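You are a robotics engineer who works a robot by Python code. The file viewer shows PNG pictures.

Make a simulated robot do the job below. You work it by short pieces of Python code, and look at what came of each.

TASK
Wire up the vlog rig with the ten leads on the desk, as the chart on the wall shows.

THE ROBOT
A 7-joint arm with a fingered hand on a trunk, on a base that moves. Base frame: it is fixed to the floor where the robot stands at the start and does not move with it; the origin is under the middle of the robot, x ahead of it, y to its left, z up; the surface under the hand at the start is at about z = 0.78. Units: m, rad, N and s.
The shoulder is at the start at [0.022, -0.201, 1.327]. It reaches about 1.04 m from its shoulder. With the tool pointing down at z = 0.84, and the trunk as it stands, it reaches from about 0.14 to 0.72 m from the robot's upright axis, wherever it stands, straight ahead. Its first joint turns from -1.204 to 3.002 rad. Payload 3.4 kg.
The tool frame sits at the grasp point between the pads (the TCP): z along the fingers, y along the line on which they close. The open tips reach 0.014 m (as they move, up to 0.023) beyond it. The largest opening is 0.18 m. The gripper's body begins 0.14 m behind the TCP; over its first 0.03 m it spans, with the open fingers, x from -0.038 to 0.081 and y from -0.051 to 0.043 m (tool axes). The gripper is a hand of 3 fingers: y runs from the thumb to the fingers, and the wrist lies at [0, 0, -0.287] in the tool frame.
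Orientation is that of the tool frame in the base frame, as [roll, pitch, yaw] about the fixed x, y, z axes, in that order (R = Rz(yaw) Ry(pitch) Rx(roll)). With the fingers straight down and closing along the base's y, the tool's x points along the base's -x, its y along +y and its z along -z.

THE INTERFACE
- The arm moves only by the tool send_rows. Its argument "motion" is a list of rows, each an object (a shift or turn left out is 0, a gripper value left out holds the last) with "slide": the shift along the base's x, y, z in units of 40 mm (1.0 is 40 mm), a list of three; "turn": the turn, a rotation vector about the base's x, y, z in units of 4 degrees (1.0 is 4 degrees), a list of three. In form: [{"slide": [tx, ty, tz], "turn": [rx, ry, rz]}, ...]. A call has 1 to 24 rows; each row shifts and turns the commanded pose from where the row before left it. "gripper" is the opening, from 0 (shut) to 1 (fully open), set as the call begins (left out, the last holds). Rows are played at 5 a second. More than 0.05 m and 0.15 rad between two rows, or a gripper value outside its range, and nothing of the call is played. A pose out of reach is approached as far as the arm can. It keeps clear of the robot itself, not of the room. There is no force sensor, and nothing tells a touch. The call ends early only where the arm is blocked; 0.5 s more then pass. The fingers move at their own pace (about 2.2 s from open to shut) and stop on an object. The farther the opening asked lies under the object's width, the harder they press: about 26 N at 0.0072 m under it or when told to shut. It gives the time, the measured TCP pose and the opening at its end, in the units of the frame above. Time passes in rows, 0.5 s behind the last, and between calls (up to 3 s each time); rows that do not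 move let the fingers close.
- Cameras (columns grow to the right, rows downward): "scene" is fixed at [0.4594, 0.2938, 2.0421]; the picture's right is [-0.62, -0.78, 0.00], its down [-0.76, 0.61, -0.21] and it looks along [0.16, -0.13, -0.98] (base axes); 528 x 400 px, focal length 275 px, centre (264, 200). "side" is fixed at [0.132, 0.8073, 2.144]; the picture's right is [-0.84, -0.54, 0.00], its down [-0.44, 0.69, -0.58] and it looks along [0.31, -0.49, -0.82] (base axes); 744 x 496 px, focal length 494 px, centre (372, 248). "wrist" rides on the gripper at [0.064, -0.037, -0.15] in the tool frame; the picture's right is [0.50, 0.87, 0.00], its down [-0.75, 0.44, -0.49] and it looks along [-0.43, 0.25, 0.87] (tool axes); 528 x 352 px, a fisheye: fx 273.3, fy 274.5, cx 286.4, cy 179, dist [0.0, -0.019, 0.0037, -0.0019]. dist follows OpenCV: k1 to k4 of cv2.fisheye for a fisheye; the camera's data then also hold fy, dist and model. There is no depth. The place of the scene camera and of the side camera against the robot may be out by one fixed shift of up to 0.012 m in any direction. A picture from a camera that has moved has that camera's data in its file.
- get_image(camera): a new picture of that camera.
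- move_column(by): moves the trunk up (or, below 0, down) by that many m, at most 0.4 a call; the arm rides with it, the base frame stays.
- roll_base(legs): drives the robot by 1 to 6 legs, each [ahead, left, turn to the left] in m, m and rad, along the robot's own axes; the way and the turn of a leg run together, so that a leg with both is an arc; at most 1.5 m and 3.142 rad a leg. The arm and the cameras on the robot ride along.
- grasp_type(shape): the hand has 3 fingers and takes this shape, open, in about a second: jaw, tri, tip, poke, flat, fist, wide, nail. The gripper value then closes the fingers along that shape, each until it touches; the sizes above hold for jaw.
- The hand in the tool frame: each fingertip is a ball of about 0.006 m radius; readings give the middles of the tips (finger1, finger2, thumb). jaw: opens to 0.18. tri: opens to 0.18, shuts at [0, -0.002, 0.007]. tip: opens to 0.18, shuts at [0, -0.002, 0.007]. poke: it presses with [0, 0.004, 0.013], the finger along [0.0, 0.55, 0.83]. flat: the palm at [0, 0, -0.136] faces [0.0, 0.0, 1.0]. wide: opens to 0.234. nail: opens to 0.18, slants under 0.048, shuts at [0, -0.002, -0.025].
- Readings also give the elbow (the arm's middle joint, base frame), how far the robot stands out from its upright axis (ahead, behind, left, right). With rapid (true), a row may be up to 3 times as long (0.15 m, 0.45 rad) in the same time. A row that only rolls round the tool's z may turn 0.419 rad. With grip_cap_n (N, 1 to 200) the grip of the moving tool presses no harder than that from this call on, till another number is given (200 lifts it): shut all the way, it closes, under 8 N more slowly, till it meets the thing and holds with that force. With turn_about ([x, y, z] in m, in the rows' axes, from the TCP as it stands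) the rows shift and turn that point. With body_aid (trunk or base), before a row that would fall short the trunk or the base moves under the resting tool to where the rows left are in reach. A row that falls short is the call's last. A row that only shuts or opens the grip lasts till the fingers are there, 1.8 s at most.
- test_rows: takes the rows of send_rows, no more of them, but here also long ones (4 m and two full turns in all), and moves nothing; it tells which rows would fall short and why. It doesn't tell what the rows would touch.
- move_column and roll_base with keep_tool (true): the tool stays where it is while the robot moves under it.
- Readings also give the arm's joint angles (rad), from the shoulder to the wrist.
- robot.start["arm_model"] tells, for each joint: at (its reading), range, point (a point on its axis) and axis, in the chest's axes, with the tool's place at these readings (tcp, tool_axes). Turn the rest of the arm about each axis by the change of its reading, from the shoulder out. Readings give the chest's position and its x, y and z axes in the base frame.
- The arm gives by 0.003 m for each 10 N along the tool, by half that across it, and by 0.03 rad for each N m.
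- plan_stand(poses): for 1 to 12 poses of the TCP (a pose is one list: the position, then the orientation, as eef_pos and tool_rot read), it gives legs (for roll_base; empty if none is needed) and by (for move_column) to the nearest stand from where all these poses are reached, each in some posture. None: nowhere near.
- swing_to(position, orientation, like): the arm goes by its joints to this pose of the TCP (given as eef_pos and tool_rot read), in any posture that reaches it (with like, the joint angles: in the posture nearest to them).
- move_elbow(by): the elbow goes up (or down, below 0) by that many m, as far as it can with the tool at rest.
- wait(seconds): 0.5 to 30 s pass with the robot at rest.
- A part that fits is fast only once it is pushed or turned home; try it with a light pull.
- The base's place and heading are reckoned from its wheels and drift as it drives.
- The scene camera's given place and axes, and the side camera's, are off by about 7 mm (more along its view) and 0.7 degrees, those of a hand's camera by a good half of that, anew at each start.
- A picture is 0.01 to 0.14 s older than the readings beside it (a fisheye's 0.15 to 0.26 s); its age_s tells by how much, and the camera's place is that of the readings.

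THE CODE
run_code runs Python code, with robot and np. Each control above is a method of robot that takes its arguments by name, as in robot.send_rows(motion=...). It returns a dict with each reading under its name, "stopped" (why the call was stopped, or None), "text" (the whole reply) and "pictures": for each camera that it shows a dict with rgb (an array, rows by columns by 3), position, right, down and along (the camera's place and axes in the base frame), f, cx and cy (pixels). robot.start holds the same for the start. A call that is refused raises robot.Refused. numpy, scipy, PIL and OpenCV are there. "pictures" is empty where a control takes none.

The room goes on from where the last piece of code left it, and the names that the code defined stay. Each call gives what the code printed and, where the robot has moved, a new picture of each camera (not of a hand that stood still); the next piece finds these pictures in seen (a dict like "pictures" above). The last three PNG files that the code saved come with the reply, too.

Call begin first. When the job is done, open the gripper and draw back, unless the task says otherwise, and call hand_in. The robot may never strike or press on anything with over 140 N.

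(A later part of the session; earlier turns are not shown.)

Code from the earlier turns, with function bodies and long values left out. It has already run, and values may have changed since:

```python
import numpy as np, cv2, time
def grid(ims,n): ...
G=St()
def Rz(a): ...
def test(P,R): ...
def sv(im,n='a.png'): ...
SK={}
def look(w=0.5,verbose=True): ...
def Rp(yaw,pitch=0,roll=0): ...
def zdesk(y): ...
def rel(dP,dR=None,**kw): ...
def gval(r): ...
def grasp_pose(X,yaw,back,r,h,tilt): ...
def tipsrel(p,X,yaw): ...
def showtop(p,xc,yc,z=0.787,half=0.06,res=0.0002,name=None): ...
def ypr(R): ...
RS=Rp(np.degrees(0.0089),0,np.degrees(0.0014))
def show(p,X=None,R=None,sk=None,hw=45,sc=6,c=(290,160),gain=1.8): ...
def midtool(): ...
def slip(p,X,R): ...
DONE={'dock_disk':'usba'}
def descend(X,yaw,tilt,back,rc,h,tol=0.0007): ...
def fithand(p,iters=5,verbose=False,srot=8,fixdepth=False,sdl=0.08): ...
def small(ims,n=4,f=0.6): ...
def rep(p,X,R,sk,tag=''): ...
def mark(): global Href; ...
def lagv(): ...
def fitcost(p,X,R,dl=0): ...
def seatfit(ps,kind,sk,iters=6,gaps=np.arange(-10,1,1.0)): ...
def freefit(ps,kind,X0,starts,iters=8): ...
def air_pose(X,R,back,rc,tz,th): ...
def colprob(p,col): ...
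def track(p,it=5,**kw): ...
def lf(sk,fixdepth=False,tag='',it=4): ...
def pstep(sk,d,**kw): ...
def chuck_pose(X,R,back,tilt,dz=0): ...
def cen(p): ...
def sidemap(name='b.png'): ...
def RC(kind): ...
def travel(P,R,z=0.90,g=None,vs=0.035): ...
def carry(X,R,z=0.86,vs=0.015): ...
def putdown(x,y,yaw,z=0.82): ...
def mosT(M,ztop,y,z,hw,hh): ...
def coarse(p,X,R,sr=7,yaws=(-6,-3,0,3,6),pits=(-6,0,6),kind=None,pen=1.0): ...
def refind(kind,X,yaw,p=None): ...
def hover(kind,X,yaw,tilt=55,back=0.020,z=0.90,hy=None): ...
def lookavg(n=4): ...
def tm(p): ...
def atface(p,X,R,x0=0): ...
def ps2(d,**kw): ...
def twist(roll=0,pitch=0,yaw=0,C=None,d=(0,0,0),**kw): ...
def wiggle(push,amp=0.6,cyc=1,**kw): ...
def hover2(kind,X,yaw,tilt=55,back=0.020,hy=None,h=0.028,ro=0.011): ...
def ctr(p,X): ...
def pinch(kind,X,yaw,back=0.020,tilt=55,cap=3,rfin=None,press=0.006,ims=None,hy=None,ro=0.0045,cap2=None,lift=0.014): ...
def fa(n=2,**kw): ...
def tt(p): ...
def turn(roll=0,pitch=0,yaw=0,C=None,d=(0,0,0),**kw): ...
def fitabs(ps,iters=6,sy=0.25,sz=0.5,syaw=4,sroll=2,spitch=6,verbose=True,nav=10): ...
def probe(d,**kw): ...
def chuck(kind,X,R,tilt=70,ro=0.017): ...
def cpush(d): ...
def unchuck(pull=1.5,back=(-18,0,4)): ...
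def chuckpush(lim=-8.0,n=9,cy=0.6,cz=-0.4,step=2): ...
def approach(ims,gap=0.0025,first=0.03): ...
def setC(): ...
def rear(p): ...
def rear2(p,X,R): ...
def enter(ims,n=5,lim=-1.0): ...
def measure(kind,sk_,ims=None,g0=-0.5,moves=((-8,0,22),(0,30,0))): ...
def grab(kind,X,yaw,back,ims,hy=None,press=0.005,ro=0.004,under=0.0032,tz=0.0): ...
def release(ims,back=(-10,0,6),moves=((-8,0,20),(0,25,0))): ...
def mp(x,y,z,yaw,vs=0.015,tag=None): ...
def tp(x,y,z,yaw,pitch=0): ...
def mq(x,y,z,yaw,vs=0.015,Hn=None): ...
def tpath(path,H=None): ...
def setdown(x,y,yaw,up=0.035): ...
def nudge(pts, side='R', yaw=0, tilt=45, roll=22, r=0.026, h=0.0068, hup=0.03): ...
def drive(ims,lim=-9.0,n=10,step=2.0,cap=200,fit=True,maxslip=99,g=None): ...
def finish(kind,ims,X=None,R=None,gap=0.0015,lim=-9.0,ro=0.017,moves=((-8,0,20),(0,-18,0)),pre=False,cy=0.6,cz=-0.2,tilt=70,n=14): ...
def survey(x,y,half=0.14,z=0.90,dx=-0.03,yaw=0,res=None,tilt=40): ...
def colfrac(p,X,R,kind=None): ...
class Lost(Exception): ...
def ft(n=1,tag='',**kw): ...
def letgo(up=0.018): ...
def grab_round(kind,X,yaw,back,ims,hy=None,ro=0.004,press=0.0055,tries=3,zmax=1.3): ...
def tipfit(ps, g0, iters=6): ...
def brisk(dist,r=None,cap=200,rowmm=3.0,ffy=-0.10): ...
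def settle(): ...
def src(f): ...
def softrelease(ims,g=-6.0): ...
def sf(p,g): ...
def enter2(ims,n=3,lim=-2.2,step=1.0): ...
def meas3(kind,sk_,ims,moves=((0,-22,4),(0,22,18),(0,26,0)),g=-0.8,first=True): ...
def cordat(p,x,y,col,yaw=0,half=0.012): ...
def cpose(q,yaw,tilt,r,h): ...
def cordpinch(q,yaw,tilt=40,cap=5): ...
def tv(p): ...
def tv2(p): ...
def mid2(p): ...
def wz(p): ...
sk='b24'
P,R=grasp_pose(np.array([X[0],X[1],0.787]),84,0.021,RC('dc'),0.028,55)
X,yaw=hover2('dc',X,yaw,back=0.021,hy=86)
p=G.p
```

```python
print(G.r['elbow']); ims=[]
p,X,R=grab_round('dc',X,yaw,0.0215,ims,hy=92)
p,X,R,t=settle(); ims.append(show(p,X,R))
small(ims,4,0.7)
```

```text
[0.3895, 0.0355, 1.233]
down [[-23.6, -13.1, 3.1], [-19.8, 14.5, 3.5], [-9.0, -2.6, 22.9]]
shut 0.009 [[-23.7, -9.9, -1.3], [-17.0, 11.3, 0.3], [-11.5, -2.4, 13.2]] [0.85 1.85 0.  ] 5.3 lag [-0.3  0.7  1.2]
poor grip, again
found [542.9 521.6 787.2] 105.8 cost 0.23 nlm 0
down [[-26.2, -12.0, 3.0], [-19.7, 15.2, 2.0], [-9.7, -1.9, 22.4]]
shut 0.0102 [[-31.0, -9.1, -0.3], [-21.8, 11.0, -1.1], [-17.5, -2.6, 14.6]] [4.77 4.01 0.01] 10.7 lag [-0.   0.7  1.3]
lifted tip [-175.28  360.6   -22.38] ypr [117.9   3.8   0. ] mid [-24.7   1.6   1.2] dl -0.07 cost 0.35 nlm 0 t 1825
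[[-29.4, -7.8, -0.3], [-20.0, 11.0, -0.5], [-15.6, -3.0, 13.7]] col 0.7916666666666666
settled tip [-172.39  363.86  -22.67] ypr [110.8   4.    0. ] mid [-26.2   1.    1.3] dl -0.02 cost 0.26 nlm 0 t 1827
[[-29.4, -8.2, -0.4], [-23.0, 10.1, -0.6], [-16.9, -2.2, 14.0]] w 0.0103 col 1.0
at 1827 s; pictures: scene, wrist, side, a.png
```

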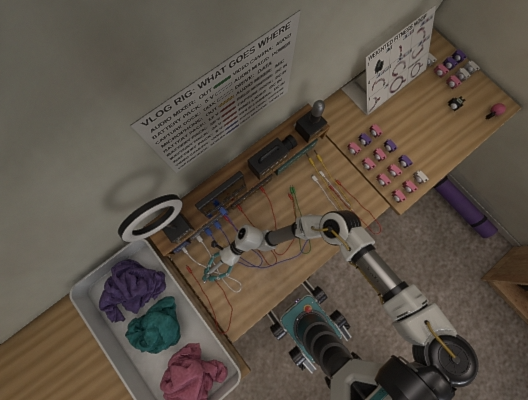

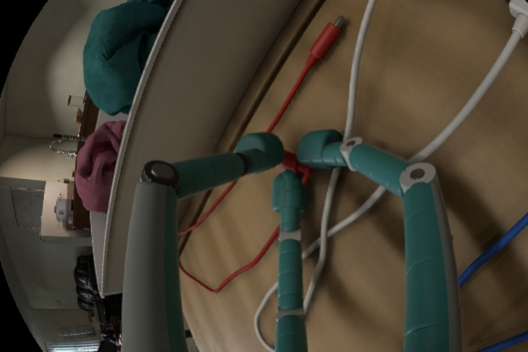

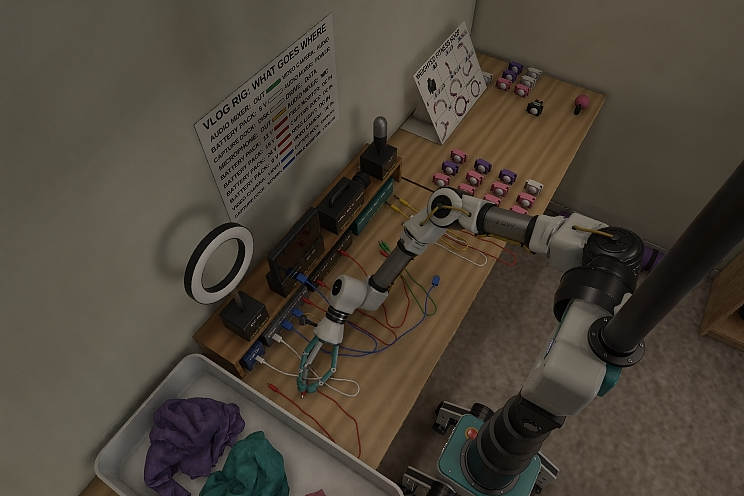

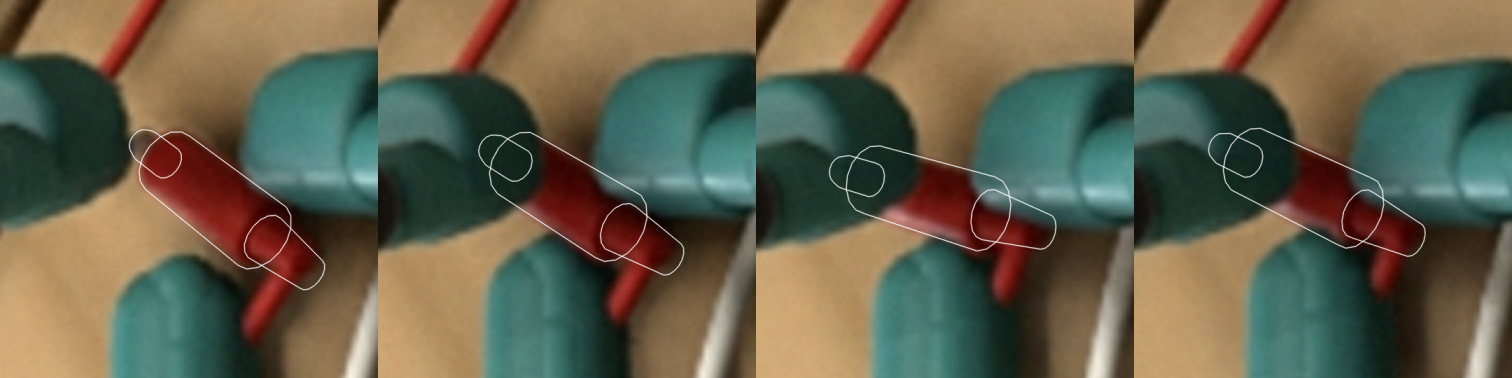

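```python
ims=[]
C=X-R[:,0]*0.033; print(C, X[2]-zdesk(X[1]))
def turnz(C,a,d=(0,0,0),**kw):
    p=G.p; dR=Rz(a); return rel(C+dR@(p['Pt']-C)-p['Pt']+np.array(d),dR,**kw)
rel([0,0,-0.004],vs=0.004); p=look(0.5,False)
for k in range(3):
    turnz(C,-20,(-0.002,0.003,0),vs=0.004,vr=0.05); C=C+[-0.002,0.003,0]; p=look(0.5,False); X,R=track(p,5); print(np.round(X*1e3),np.round(ypr(R),1),tipsrel(p,X,ypr(R)[0]),G.r['width'],colfrac(p,X,R)); ims.append(show(p,X,R))
small(ims,3,0.8)
```

```text
[0.5522 0.4949 0.791 ] 0.011346413398888755
[550. 530. 787.] [92.3 -0.2  0. ] [[-28.6, -7.6, 2.3], [-21.5, 9.7, 0.8], [-16.1, -2.4, 16.0]] 0.0088 0.75
[560. 529. 783.] [ 68.7 -11.9   0. ] [[-27.4, -7.1, 6.9], [-21.7, 8.7, 5.3], [-14.8, -1.9, 20.9]] 0.0089 0.875
[566. 525. 786.] [48.1 -8.9  0. ] [[-26.7, -8.9, 5.4], [-21.1, 10.5, 4.9], [-14.4, -1.7, 20.2]] 0.0095 0.9583333333333334
at 1837 s; pictures: scene, wrist, side, a.png
```

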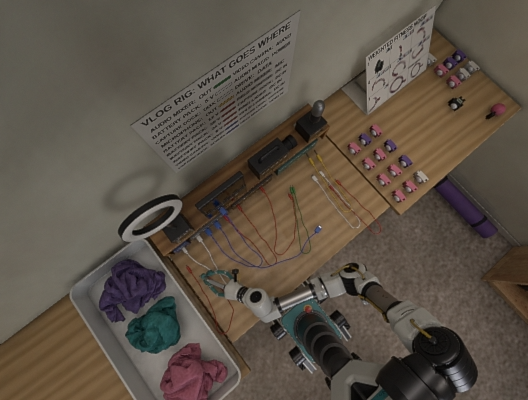

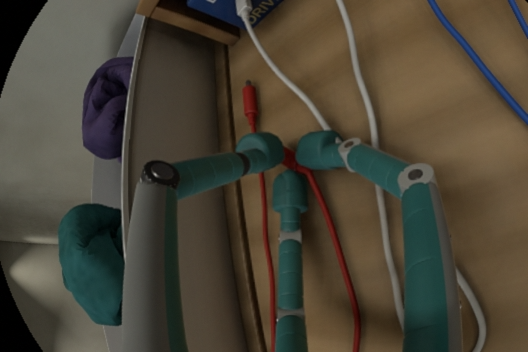

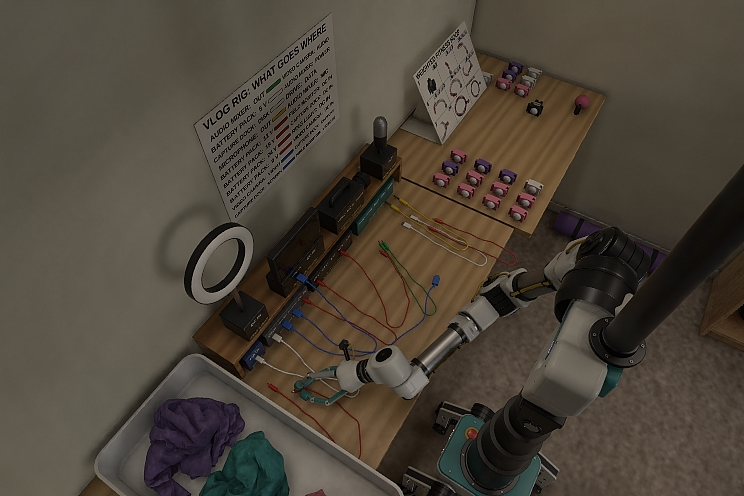

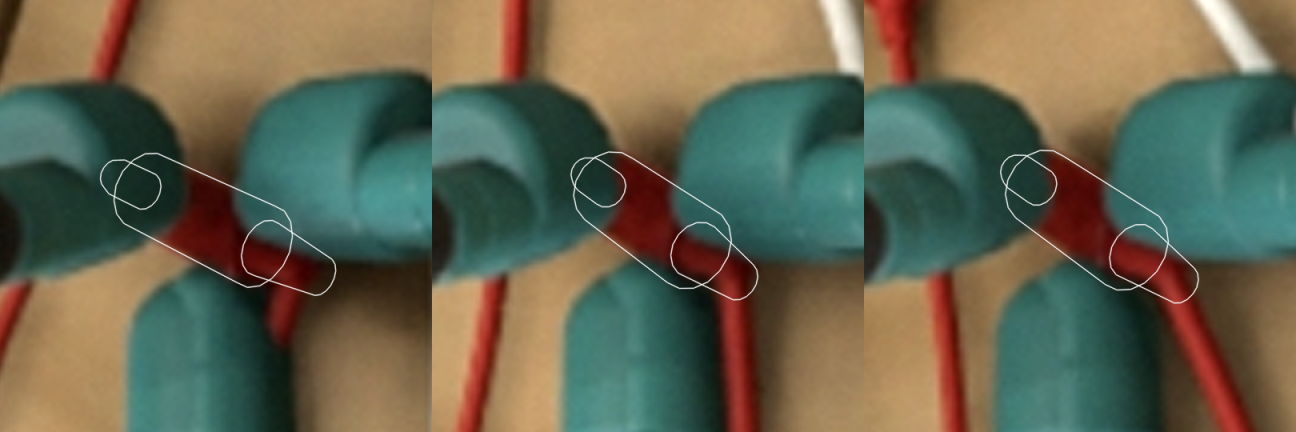

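```python
turnz(C,-12,(-0.001,0.003,-0.002),vs=0.004,vr=0.05); p=look(0.5,False); X,R=track(p,5); print(np.round(X*1e3),np.round(ypr(R),1))
p=letgo(0.022); rel([0,0,0],gripper=gval(RC('dc')+0.011),hold=2); p=look(0.5,False)
X,yaw=refind('dc',X,ypr(R)[0])
showtop(p,0.555,0.51,half=0.06,name='b.png')
sv(grid([show(p,X,Rp(yaw),c=ctr(p,X-Rp(yaw)[:,0]*0.02),hw=45)],1))
```

```text
[569. 526. 785.] [37.2 -6.3  0. ]
found [571.9 524.4 787.2] 36.4 cost 0.12 nlm 2
at 1843 s; pictures: scene, wrist, side, b.png, a.png
```

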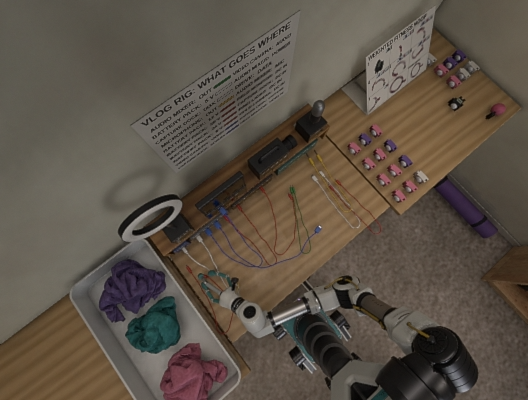

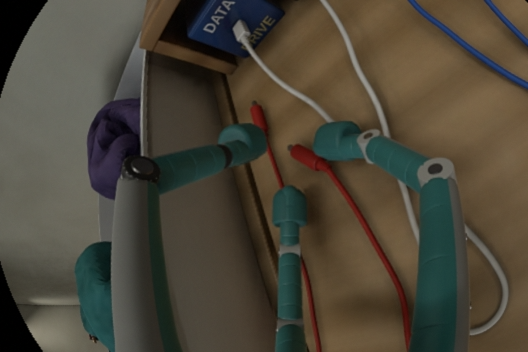

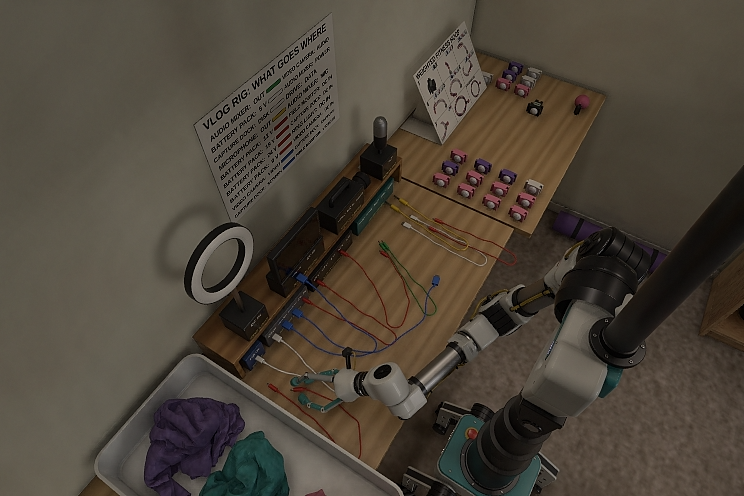

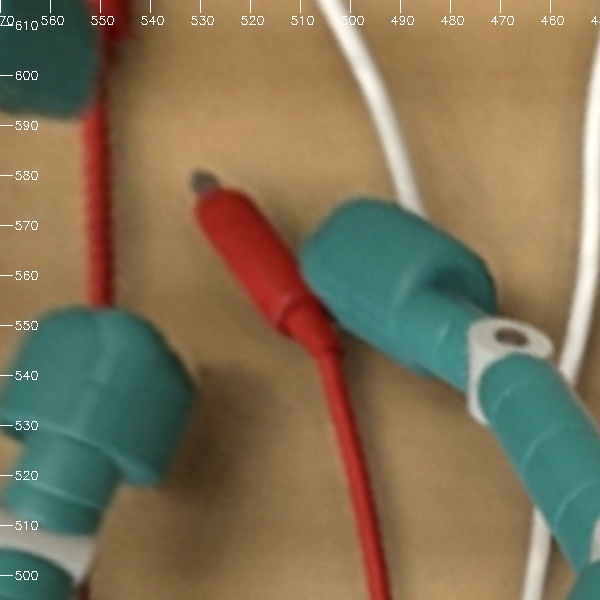

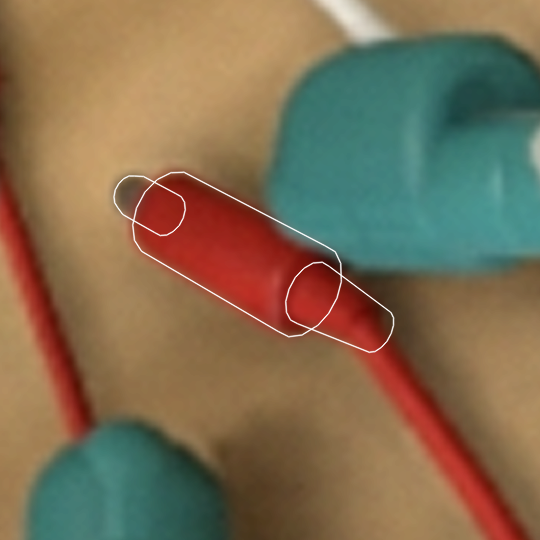

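```python
ims=[]
p,X,R=grab_round('dc',X,yaw,0.0205,ims)
p,X,R,t=settle(); ims.append(show(p,X,R))
print(tpath([(0.52,0.47,0.83,15),(0.47,0.36,0.84,-10),(0.46,0.22,0.84,-25),(0.50,0.15,0.84,-20),(0.60,0.165,0.83,-5),(0.68,0.172,0.816,0)]))
small(ims,4,0.7)
```

```text
down [[-21.0, -14.0, 2.2], [-21.4, 15.2, 3.9], [-7.7, 0.5, 22.7]]
shut 0.0106 [[-16.7, -10.7, 1.5], [-18.8, 11.5, 0.7], [-11.0, 0.2, 12.0]] [-2.47  1.32 -0.  ] -2.4 lag [-1.8  0.3 -0.1]
poor grip, again
found [571.3 524.5 787.2] 36.7 cost 0.17 nlm 0
down [[-21.4, -14.2, 2.0], [-22.5, 14.3, 1.5], [-8.2, 0.7, 21.6]]
shut 0.0092 [[-21.5, -10.4, 1.4], [-21.9, 11.6, 0.9], [-13.8, 0.4, 14.6]] [2.07 1.16 0.  ] 0.3 lag [-0.6  0.5  1.7]
lifted tip [-129.8   358.94  -22.5 ] ypr [34.5 -1.  -0.1] mid [-21.1   0.7   0.5] dl -0.08 cost 0.17 nlm 0 t 1873
[[-21.1, -9.7, 0.6], [-21.1, 11.1, 1.2], [-11.9, 1.3, 13.9]] col 1.0
settled tip [-129.8   359.59  -21.58] ypr [35.5 -0.1 -0.1] mid [-21.5   0.7   0.1] dl -0.14 cost 0.16 nlm 0 t 1874
[[-21.6, -9.7, -0.2], [-21.3, 11.1, 0.4], [-12.2, 1.2, 13.2]] w 0.0102 col 1.0
every row is in reach
at 1874 s; pictures: scene, wrist, side, a.png
```

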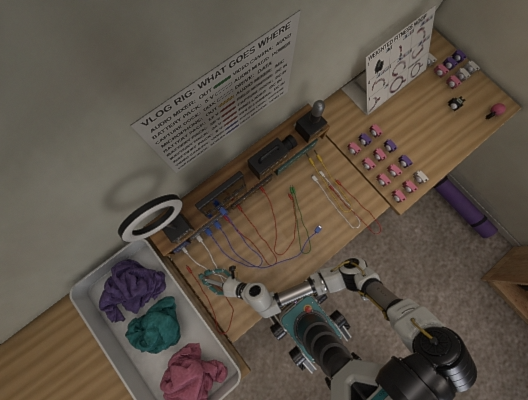

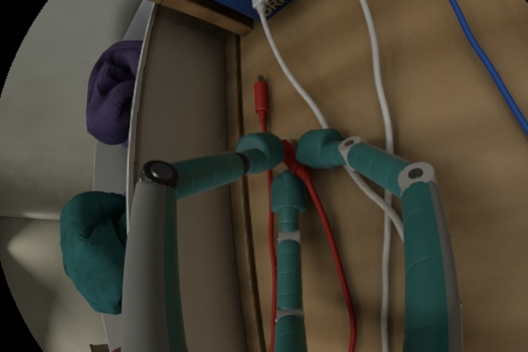

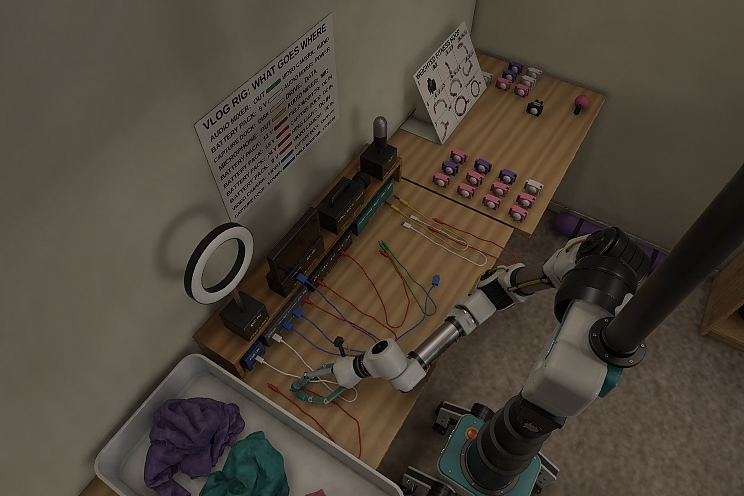

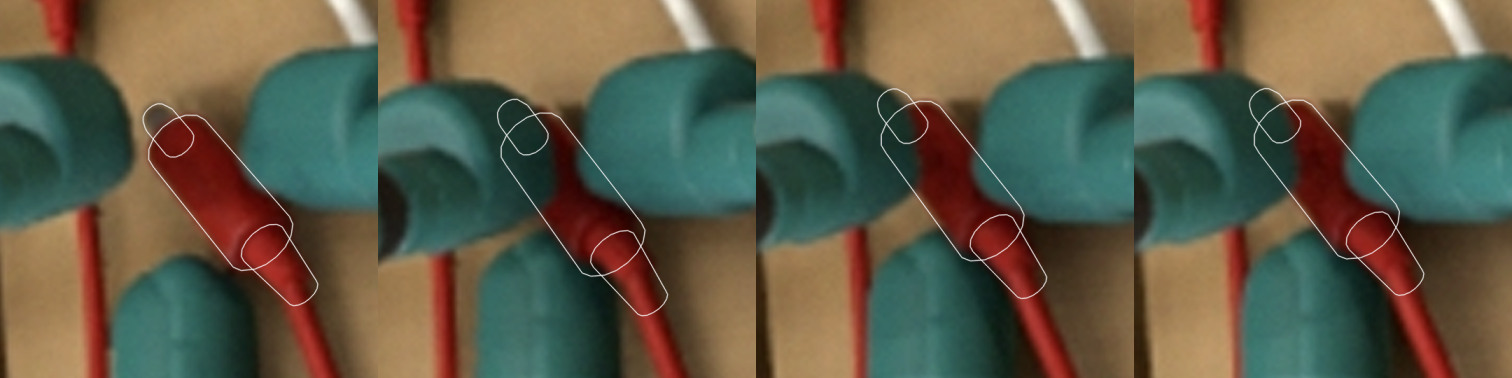

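```python
def carry(path,ims,vs=0.012,lo=-24.5,hi=-14):
    for q in path:
        p,X,R=mp(*q,vs=vs); m=R.T@(p['Pt']+p['Rt']@midtool()-X)*1e3; f=colfrac(p,X,R); ims.append(show(p,X,R))
        if f<0.4 or not lo<m[0]<hi or abs(m[2])>3 or abs(ypr(R)[1])>14: print('CHECK',f,m); return None
    return p,X,R
ims=[]
o=carry([(0.555,0.505,0.825,22),(0.52,0.44,0.84,0),(0.48,0.35,0.845,-18),(0.47,0.26,0.845,-28)],ims)
small(ims,4,0.7)
```

```text
at [556. 506. 824.] [23.8 -4.1  0. ] mid [-21.7   1.2   0.4] c 0.22 n 3
at [521. 439. 839.] [ 1.7 -3.8  0. ] mid [-21.7   1.1  -0. ] c 0.38 n 16
at [479. 348. 843.] [-18.8   2.5  -0. ] mid [-22.1   1.1   0.3] c 0.24 n 25
at [468. 261. 847.] [-29.3   1.7   0. ] mid [-22.3   0.7   0.8] c 0.21 n 21
at 1884 s; pictures: scene, wrist, side, a.png
```

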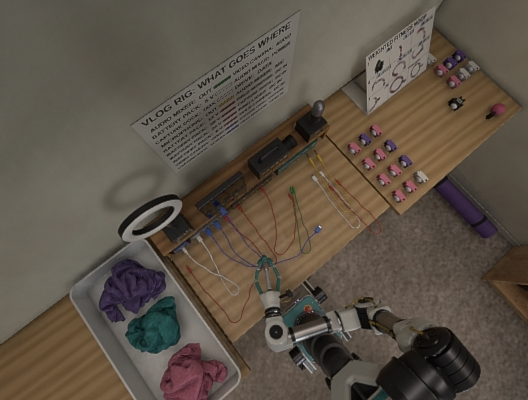

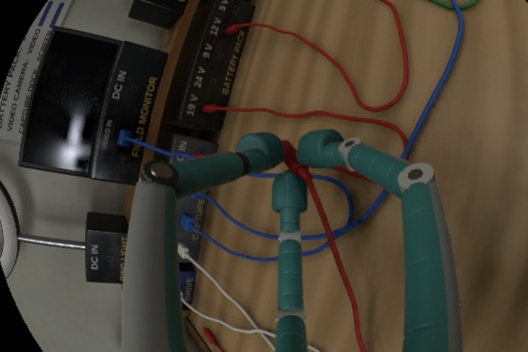

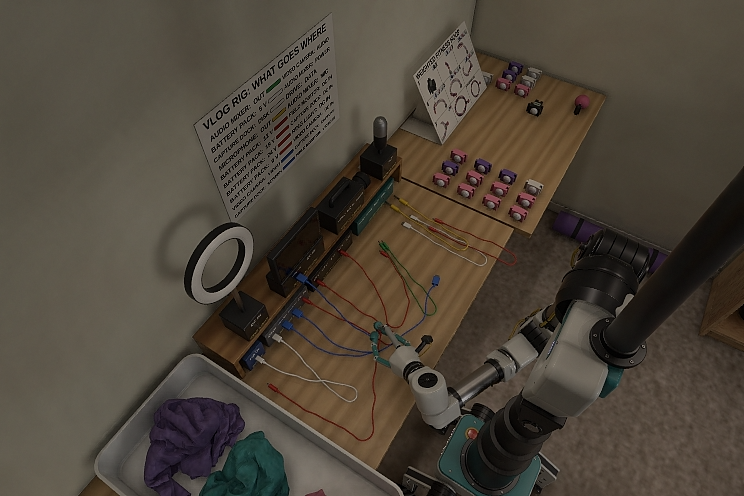

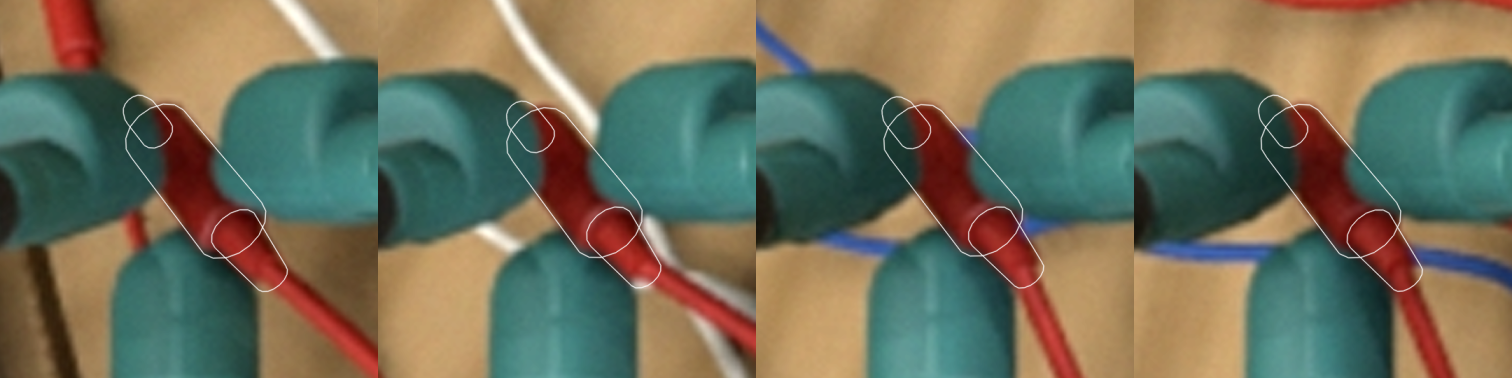

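```python
ims=[]
o=carry([(0.48,0.18,0.845,-30),(0.535,0.14,0.845,-25),(0.60,0.145,0.84,-15),(0.665,0.165,0.825,-5)],ims)
small(ims,4,0.7)
```

```text
at [482. 179. 843.] [-30.7  -0.3   0. ] mid [-22.5   0.5   0.9] c 0.23 n 27
at [535. 140. 845.] [-24.4  -0.5   0. ] mid [-22.    0.7   0.4] c 0.18 n 22
at [600. 145. 839.] [-15.3  -0.1  -0. ] mid [-22.    0.8   0.3] c 0.19 n 23
at [665. 165. 826.] [-4.3 -0.4  0. ] mid [-21.9   0.8   0.5] c 0.23 n 22
at 1894 s; pictures: scene, wrist, side, a.png
```

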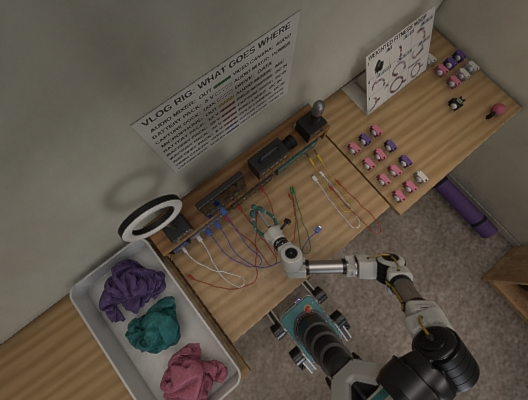

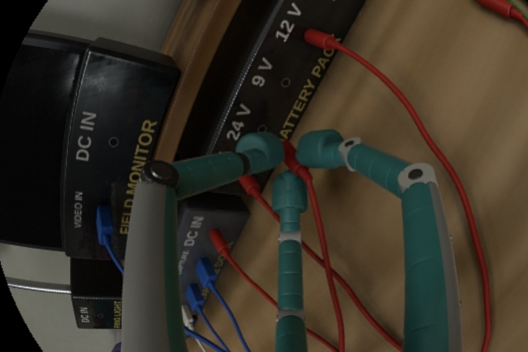

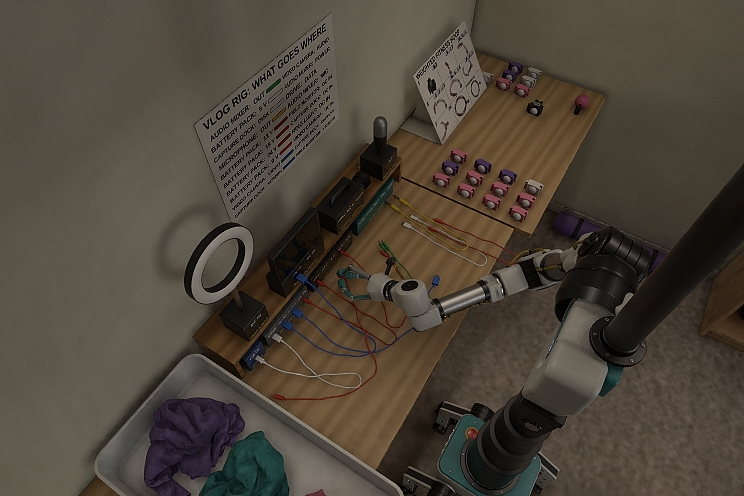

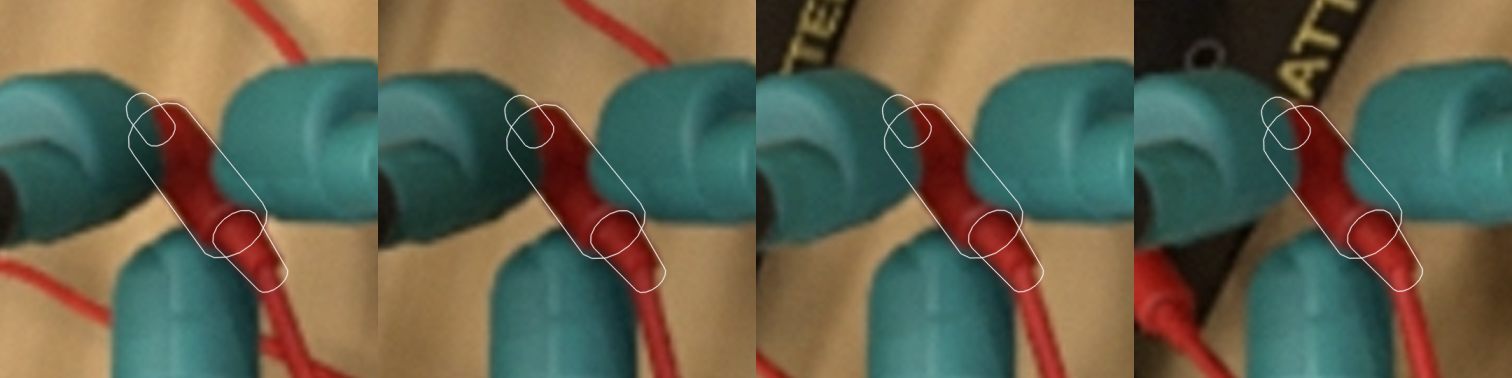

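```python
ims=[]
o=carry([(0.665,0.085,0.845,-18),(0.672,0.172,0.822,-2)],ims)
if o:
    p,X,R=approach(ims,first=0.016); print(tipsrel(p,X,ypr(R)[0]), G.r['width'])
small(ims,3,0.8)
```

```text
at [665.  85. 844.] [-17.8  -0.5   0. ] mid [-22.1   0.7   0.7] c 0.27 n 19
at [672. 171. 822.] [-2.7  0.9  0. ] mid [-22.4   0.7   0.7] c 0.22 n 26
far tip [-15.63   0.5    1.06] ypr [-0.2  1.2 -0.1] mid [-22.5   0.8   0.5] oc [-14.9   0.8   0.4  -1. ] lag [15.2  0.1 -5.6] c 0.24 n 25 t 1900
8 tip [-7.91  1.17  0.02] ypr [ 0.6 -0.8 -0.1] mid [-22.3   0.8   0.5] oc [-8.5  0.9  0.5  0.8] lag [8.  0.2 0.1] c 0.22 n 25 t 1902
3 tip [-2.4  -0.71 -0.28] ypr [ 0.1 -0.5 -0.1] mid [-22.3   0.8   0.4] oc [-2.3 -0.7 -0.4 -0.1] lag [ 8.7 -0.6  0.1] c 0.17 n 25 t 1903
al tip [-1.86 -0.42 -0.35] ypr [ 0.3 -1.1 -0.1] mid [-22.2   0.8   0.4] oc [-2.  -0.5 -0.3  0.2] lag [ 9.3 -0.9  0.2] c 0.16 n 23 t 1904
al tip [-1.72  0.49  0.45] ypr [ 0.1 -0.5 -0.1] mid [-22.5   0.8   0.5] oc [-1.5  0.6  0.3 -0.2] lag [ 9.2 -0.1  0.4] c 0.17 n 23 t 1906
al tip [-2.06 -0.29 -0.51] ypr [ 0.4 -0.8 -0.1] mid [-22.4   0.8   0.5] oc [-2.4 -0.4 -0.2  0.5] lag [ 8.9 -0.8 -0. ] c 0.19 n 24 t 1908
al tip [-1.79 -1.   -0.79] ypr [-0.5 -0.9 -0.1] mid [-22.8   0.9   0.7] oc [-2.  -1.1 -0.6  0.3] lag [ 8.9 -1.  -0.4] c 0.20 n 24 t 1909
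[[-22.2, -8.8, 1.4], [-23.6, 9.9, 0.8], [-14.8, 0.8, 15.9]] 0.0097
at 1909 s; pictures: scene, wrist, side, a.png
```

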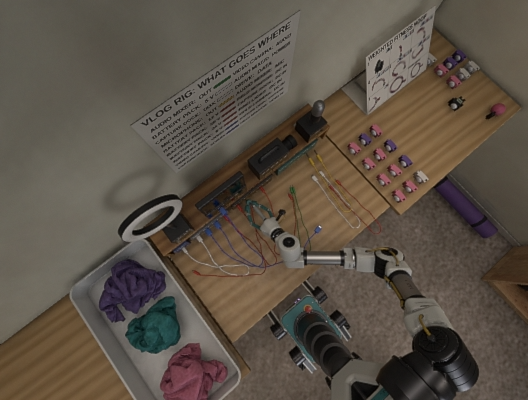

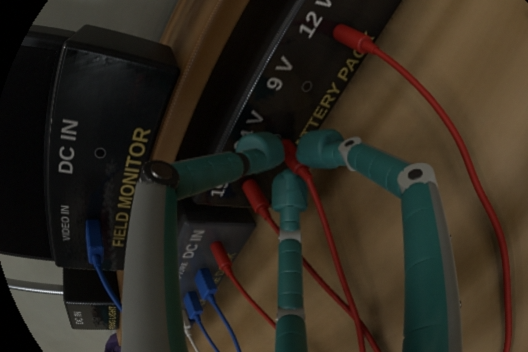

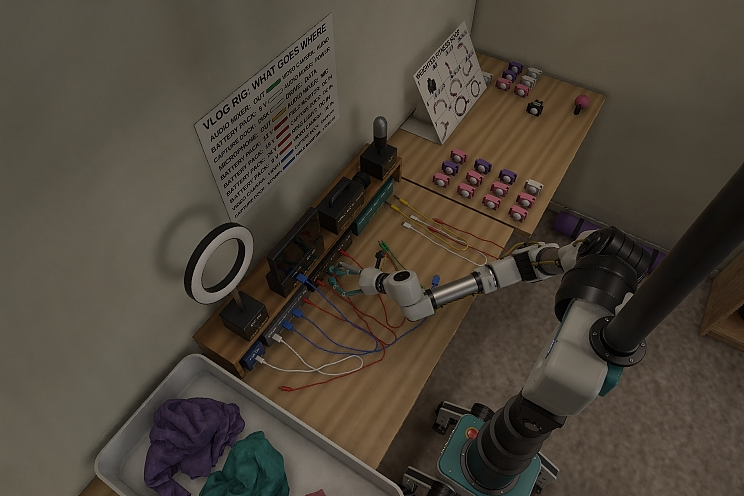

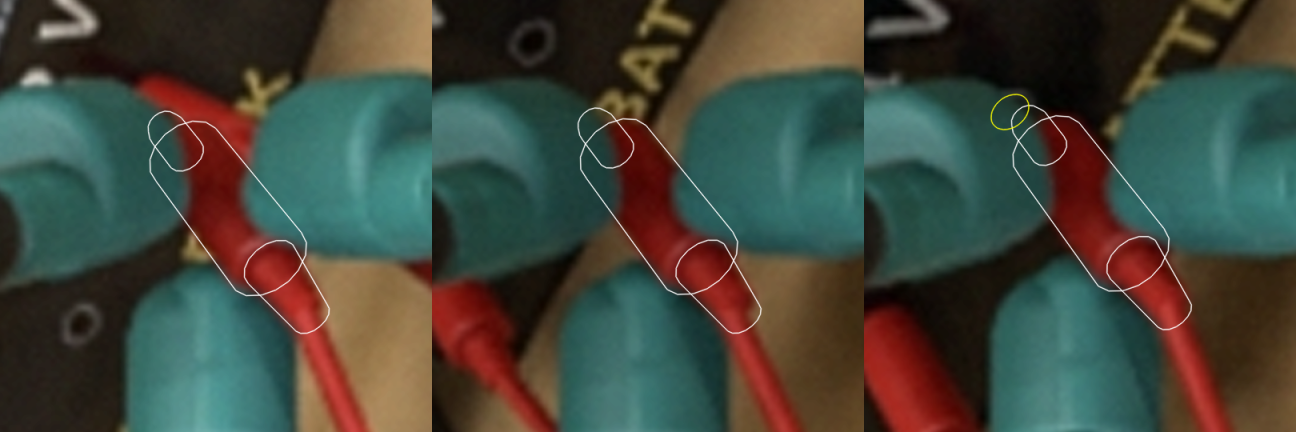

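```python
ims=[]
rel(RS@np.array([0,0.5,0.4])*1e-3); p,X,R=ft(2,'al'); mark()
p,X,R=enter(ims)
sv(grid(ims,1))
```

```text
al tip [-2.19  0.52 -0.24] ypr [ 0.9 -1.5 -0.1] mid [-22.3   0.7   0.4] oc [-2.7  0.3  0.2  0.7] lag [0.  0.1 0.1] c 0.19 n 22 t 1911
in tip [-0.41 -0.1   0.42] ypr [-0.7 -0.5 -0.1] mid [-22.4   0.8   0.6] oc [ 0.   0.1  0.  -0.6] lag [-0.1  0.7  0.1] c 0.17 n 20 t 1912
      rear [-32.2   0.4   0.8] [-31.7   0.5   0.3]
in tip [ 0.17 -0.15 -0.29] ypr [ 1.1 -0.7 -0.1] mid [-22.3   0.9   0.6] oc [-0.  -0.2 -0.1  0.3] lag [-0.7  0.   0.1] c 0.23 n 19 t 1914
      rear [-31.5  -0.5   0.3] [-31.8  -0.9   0.2]
in tip [ 0.19 -0.87  1.44] ypr [-0.2  2.9 -0.1] mid [-21.6   0.8   0.6] oc [ 2.  -0.1 -0.  -2.4] lag [-1.1 -0.4  0.1] c 0.19 n 21 t 1915
      rear [-30.8  -0.6   0.1] [-29.7   0.   -1.7]
at 1915 s; pictures: scene, wrist, side, a.png
```

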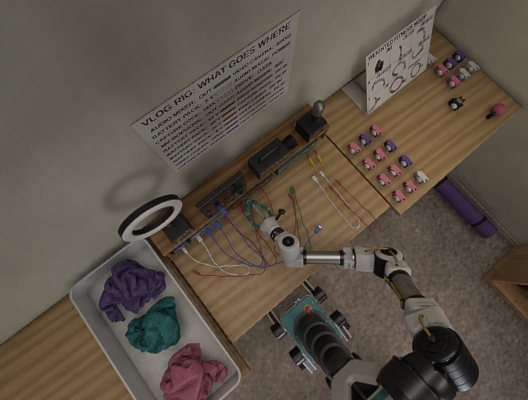

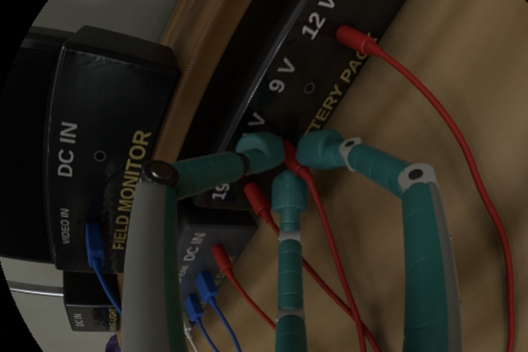

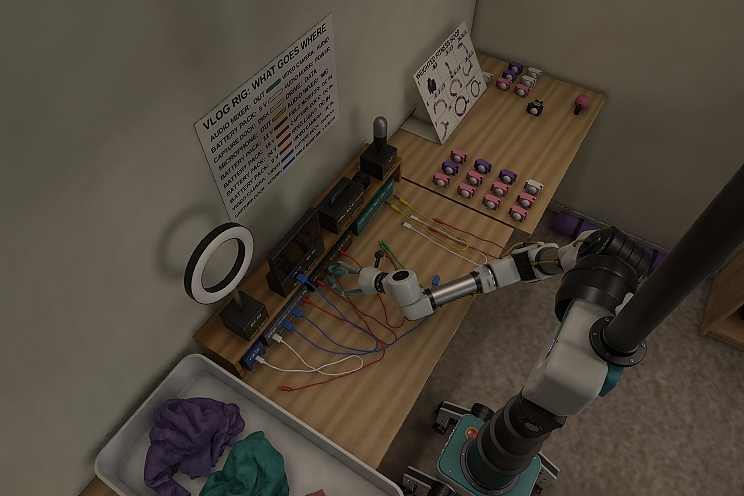

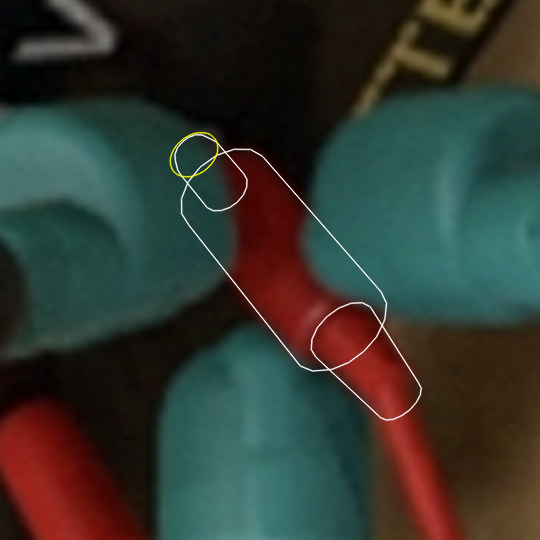

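```python
ims=[]
p,X,R=drive(ims,lim=-7,n=7,step=1.5,cap=8,maxslip=3)
sv(grid(ims,1))
```

```text
dr rear [-29.9   1.4  -0.1] lag [-1.3  1.2 -0.1] thumb -22.0 gap -8.1 slip 0.5 oc [ 2.4 -0.1 -1.5] ypr [-2.9  2.1 -0.1] c 0.19 fz [1.  1.3] w 0.0104
dr rear [-29.    0.4  -0.1] lag [-1.9  1.5 -0.2] thumb -21.1 gap -8.5 slip 1.8 oc [ 2.3 -0.2 -2. ] ypr [-1.8  2.3 -0.1] c 0.23 fz [0.4 0.6] w 0.0103
dr rear [-27.6  -0.    0.1] lag [-2.   1.7 -0. ] thumb -19.6 gap -7.1 slip 1.8 oc [ 4.1  0.  -2.4] ypr [-0.9  2.5 -0.1] c 0.19 fz [1.1 0.8] w 0.0103
dr rear [-27.4   0.1   0.2] lag [-3.2  2.1  0.2] thumb -19.4 gap -6.9 slip 1.9 oc [ 4.2  0.3 -2.3] ypr [-0.5  2.6 -0.1] c 0.18 fz [1.2 0.9] w 0.0102
dr rear [-26.3  -0.9   0.6] lag [-3.6  1.4  0.7] thumb -18.3 gap -7.5 slip 3.5 oc [ 3.4 -0.  -2.1] ypr [ 1.2  1.5 -0.1] c 0.22 fz [2. 2.] w 0.0087
at 1920 s; pictures: scene, wrist, side, a.png
```

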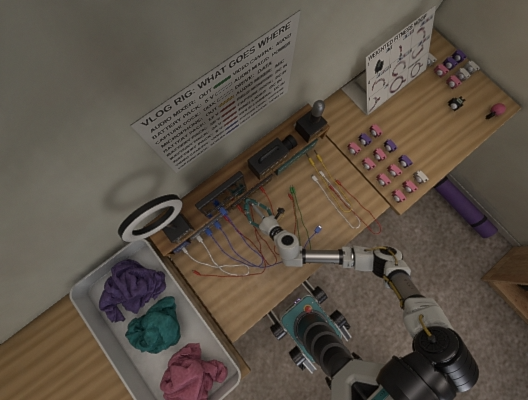

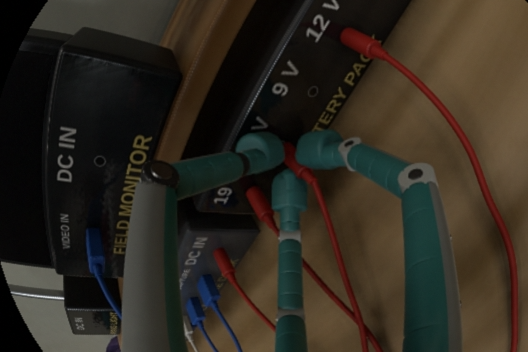

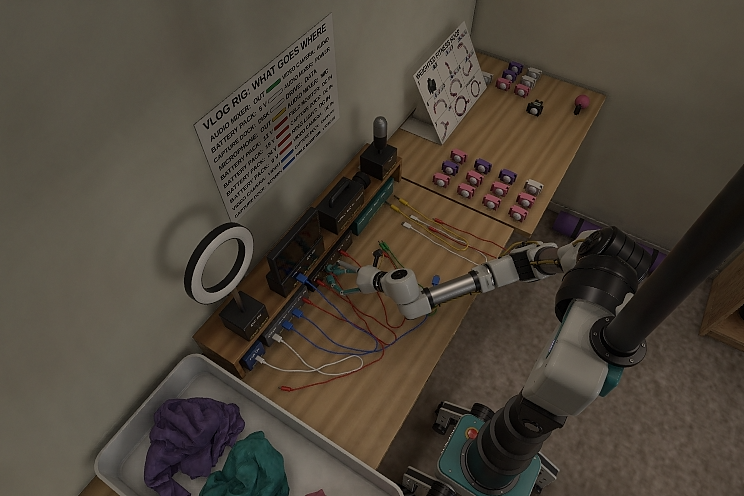

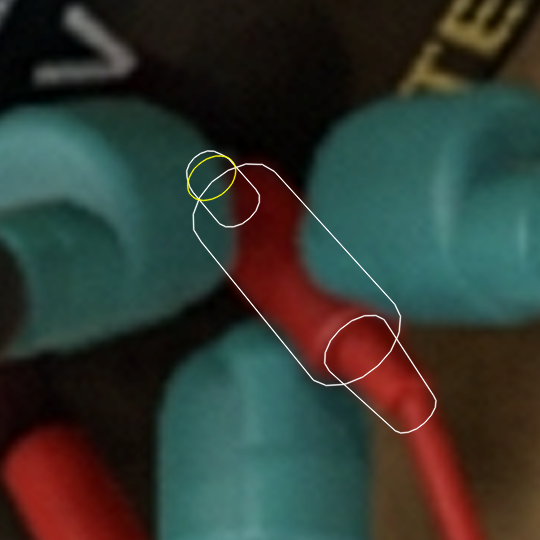

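```python
ims=[]
p,X,R=softrelease(ims,-6.8)
sv(grid(ims,1))
```

```text
w 0.0189
b24 body front (gap,y,z) [-7.24 -0.28 -0.28] ypr [ 4.8 -2.6  0. ] dl 0.22 cost 0.17
col 1.0
at 1924 s; pictures: scene, wrist, side, a.png
```

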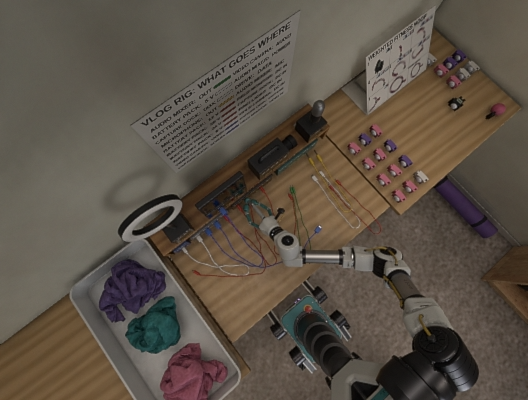

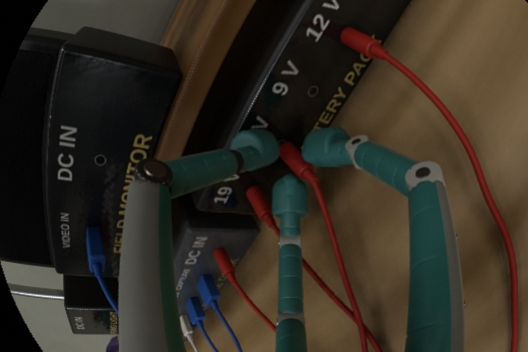

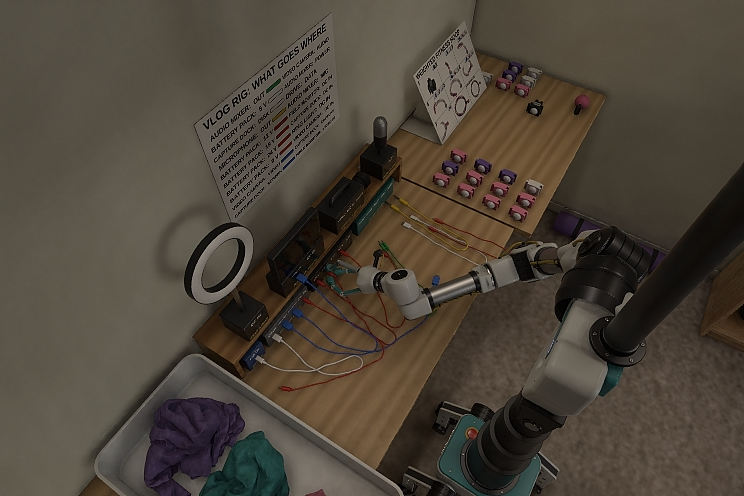

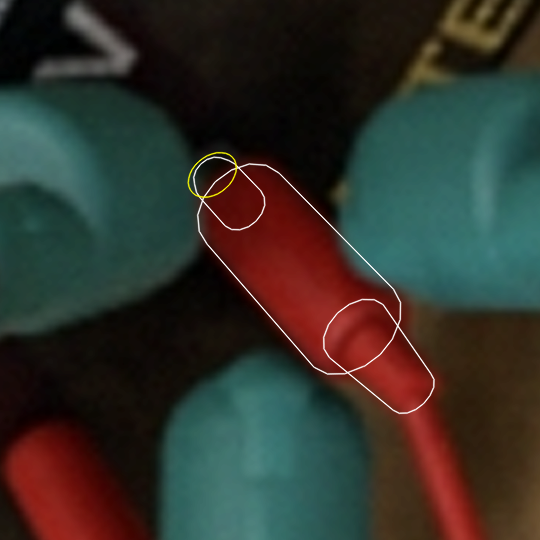

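```python
def finish2(kind,ims,gap,dz=-0.003,dy=0.0,cz=0.8,cy=0.5,lim=-9.0,ro=0.017,n=14,step=1.6,moves=((-8,0,20),(0,-18,0))):
    G.kind=kind; X=SK[sk]+RS@np.array([-gap,dy,dz])
    p=chuck(kind,X,RS,70,ro=ro)
    for k in range(2):
        c=cen(G.p); p=cpush([1.0,(cy-c[1])*0.85,(cz-c[2])*0.85])
    p=chuckpush(lim,n=n,cy=cy,cz=cz,step=step); ims.append(show(p,SK[sk]-RS[:,0]*0.0004,RS,sk,c=(280,145),hw=40))
    unchuck(pull=0,back=(-8,0,8)); x=measure(kind,sk,ims,moves=moves)
    if x[0]>-1.5: DONE[sk]=kind
    return x
ims=[]
x=finish2('dc',ims,0.007)
small(ims,3,0.8)
```

```text
chuck cen [-41.6  -0.   -3.5] w 0.0019
[1.  0.5 3.7] cen [-41.6  -0.2  -0.7] lag [-0.8 -0.7 -0.1] w 0.0007
[1.  0.6 1.3] cen [-41.4   0.    0.4] lag [-1.6 -1.1 -0.3] w 0.0008
[1.6 0.3 0.3] cen [-41.1   0.    0.3] lag [-2.9 -1.4 -0.6] w 0.0008
[1.6 0.3 0.3] cen [-40.    1.2   1.1] lag [-3.4 -0.7 -0.3] w 0.001
[ 1.6 -0.5 -0.2] cen [-39.1   1.2   0. ] lag [-4.2 -0.2 -0.6] w 0.001
[ 1.6 -0.5  0.5] cen [-38.1   0.7   0.3] lag [-4.8  0.1 -0.5] w 0.0011
[ 1.6 -0.1  0.4] cen [-36.2   2.3   1.4] lag [-4.   0.6  0. ] w 0.0009
[ 1.6 -0.8 -0.4] cen [-33.9   1.    2.6] lag [-3.2  0.4  1.1] w 0.0
[ 1.6 -0.3 -0.8] cen [-33.8   0.8   2.4] lag [-4.6  0.5  1.8] w 0.0
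[ 1.6 -0.2 -0.8] cen [-33.7   0.9   1.9] lag [-6.1  0.9  2. ] w 0.0
[ 1.6 -0.3 -0.8] cen [-32.7   0.5  -1.2] lag [-6.7  0.8  0.4] w 0.0
[ 1.6 -0.   0.8] cen [-32.3   0.1  -1. ] lag [-7.8  0.7 -0.1] w 0.0
[1.6 0.3 0.8] cen [-32.6   0.2  -0.9] lag [-9.2  0.6 -0.7] w 0.0002
[-9.2  0.5 -0.6] cen [-32.7   0.4   0.9] lag [-0.9 -0.1  0.9] w 0.0
b24 body front (gap,y,z) [-2.11  0.17 -0.1 ] ypr [ 1.7  0.7 -0. ] dl 0.31 cost 0.15
at 1953 s; pictures: scene, wrist, side, a.png
```

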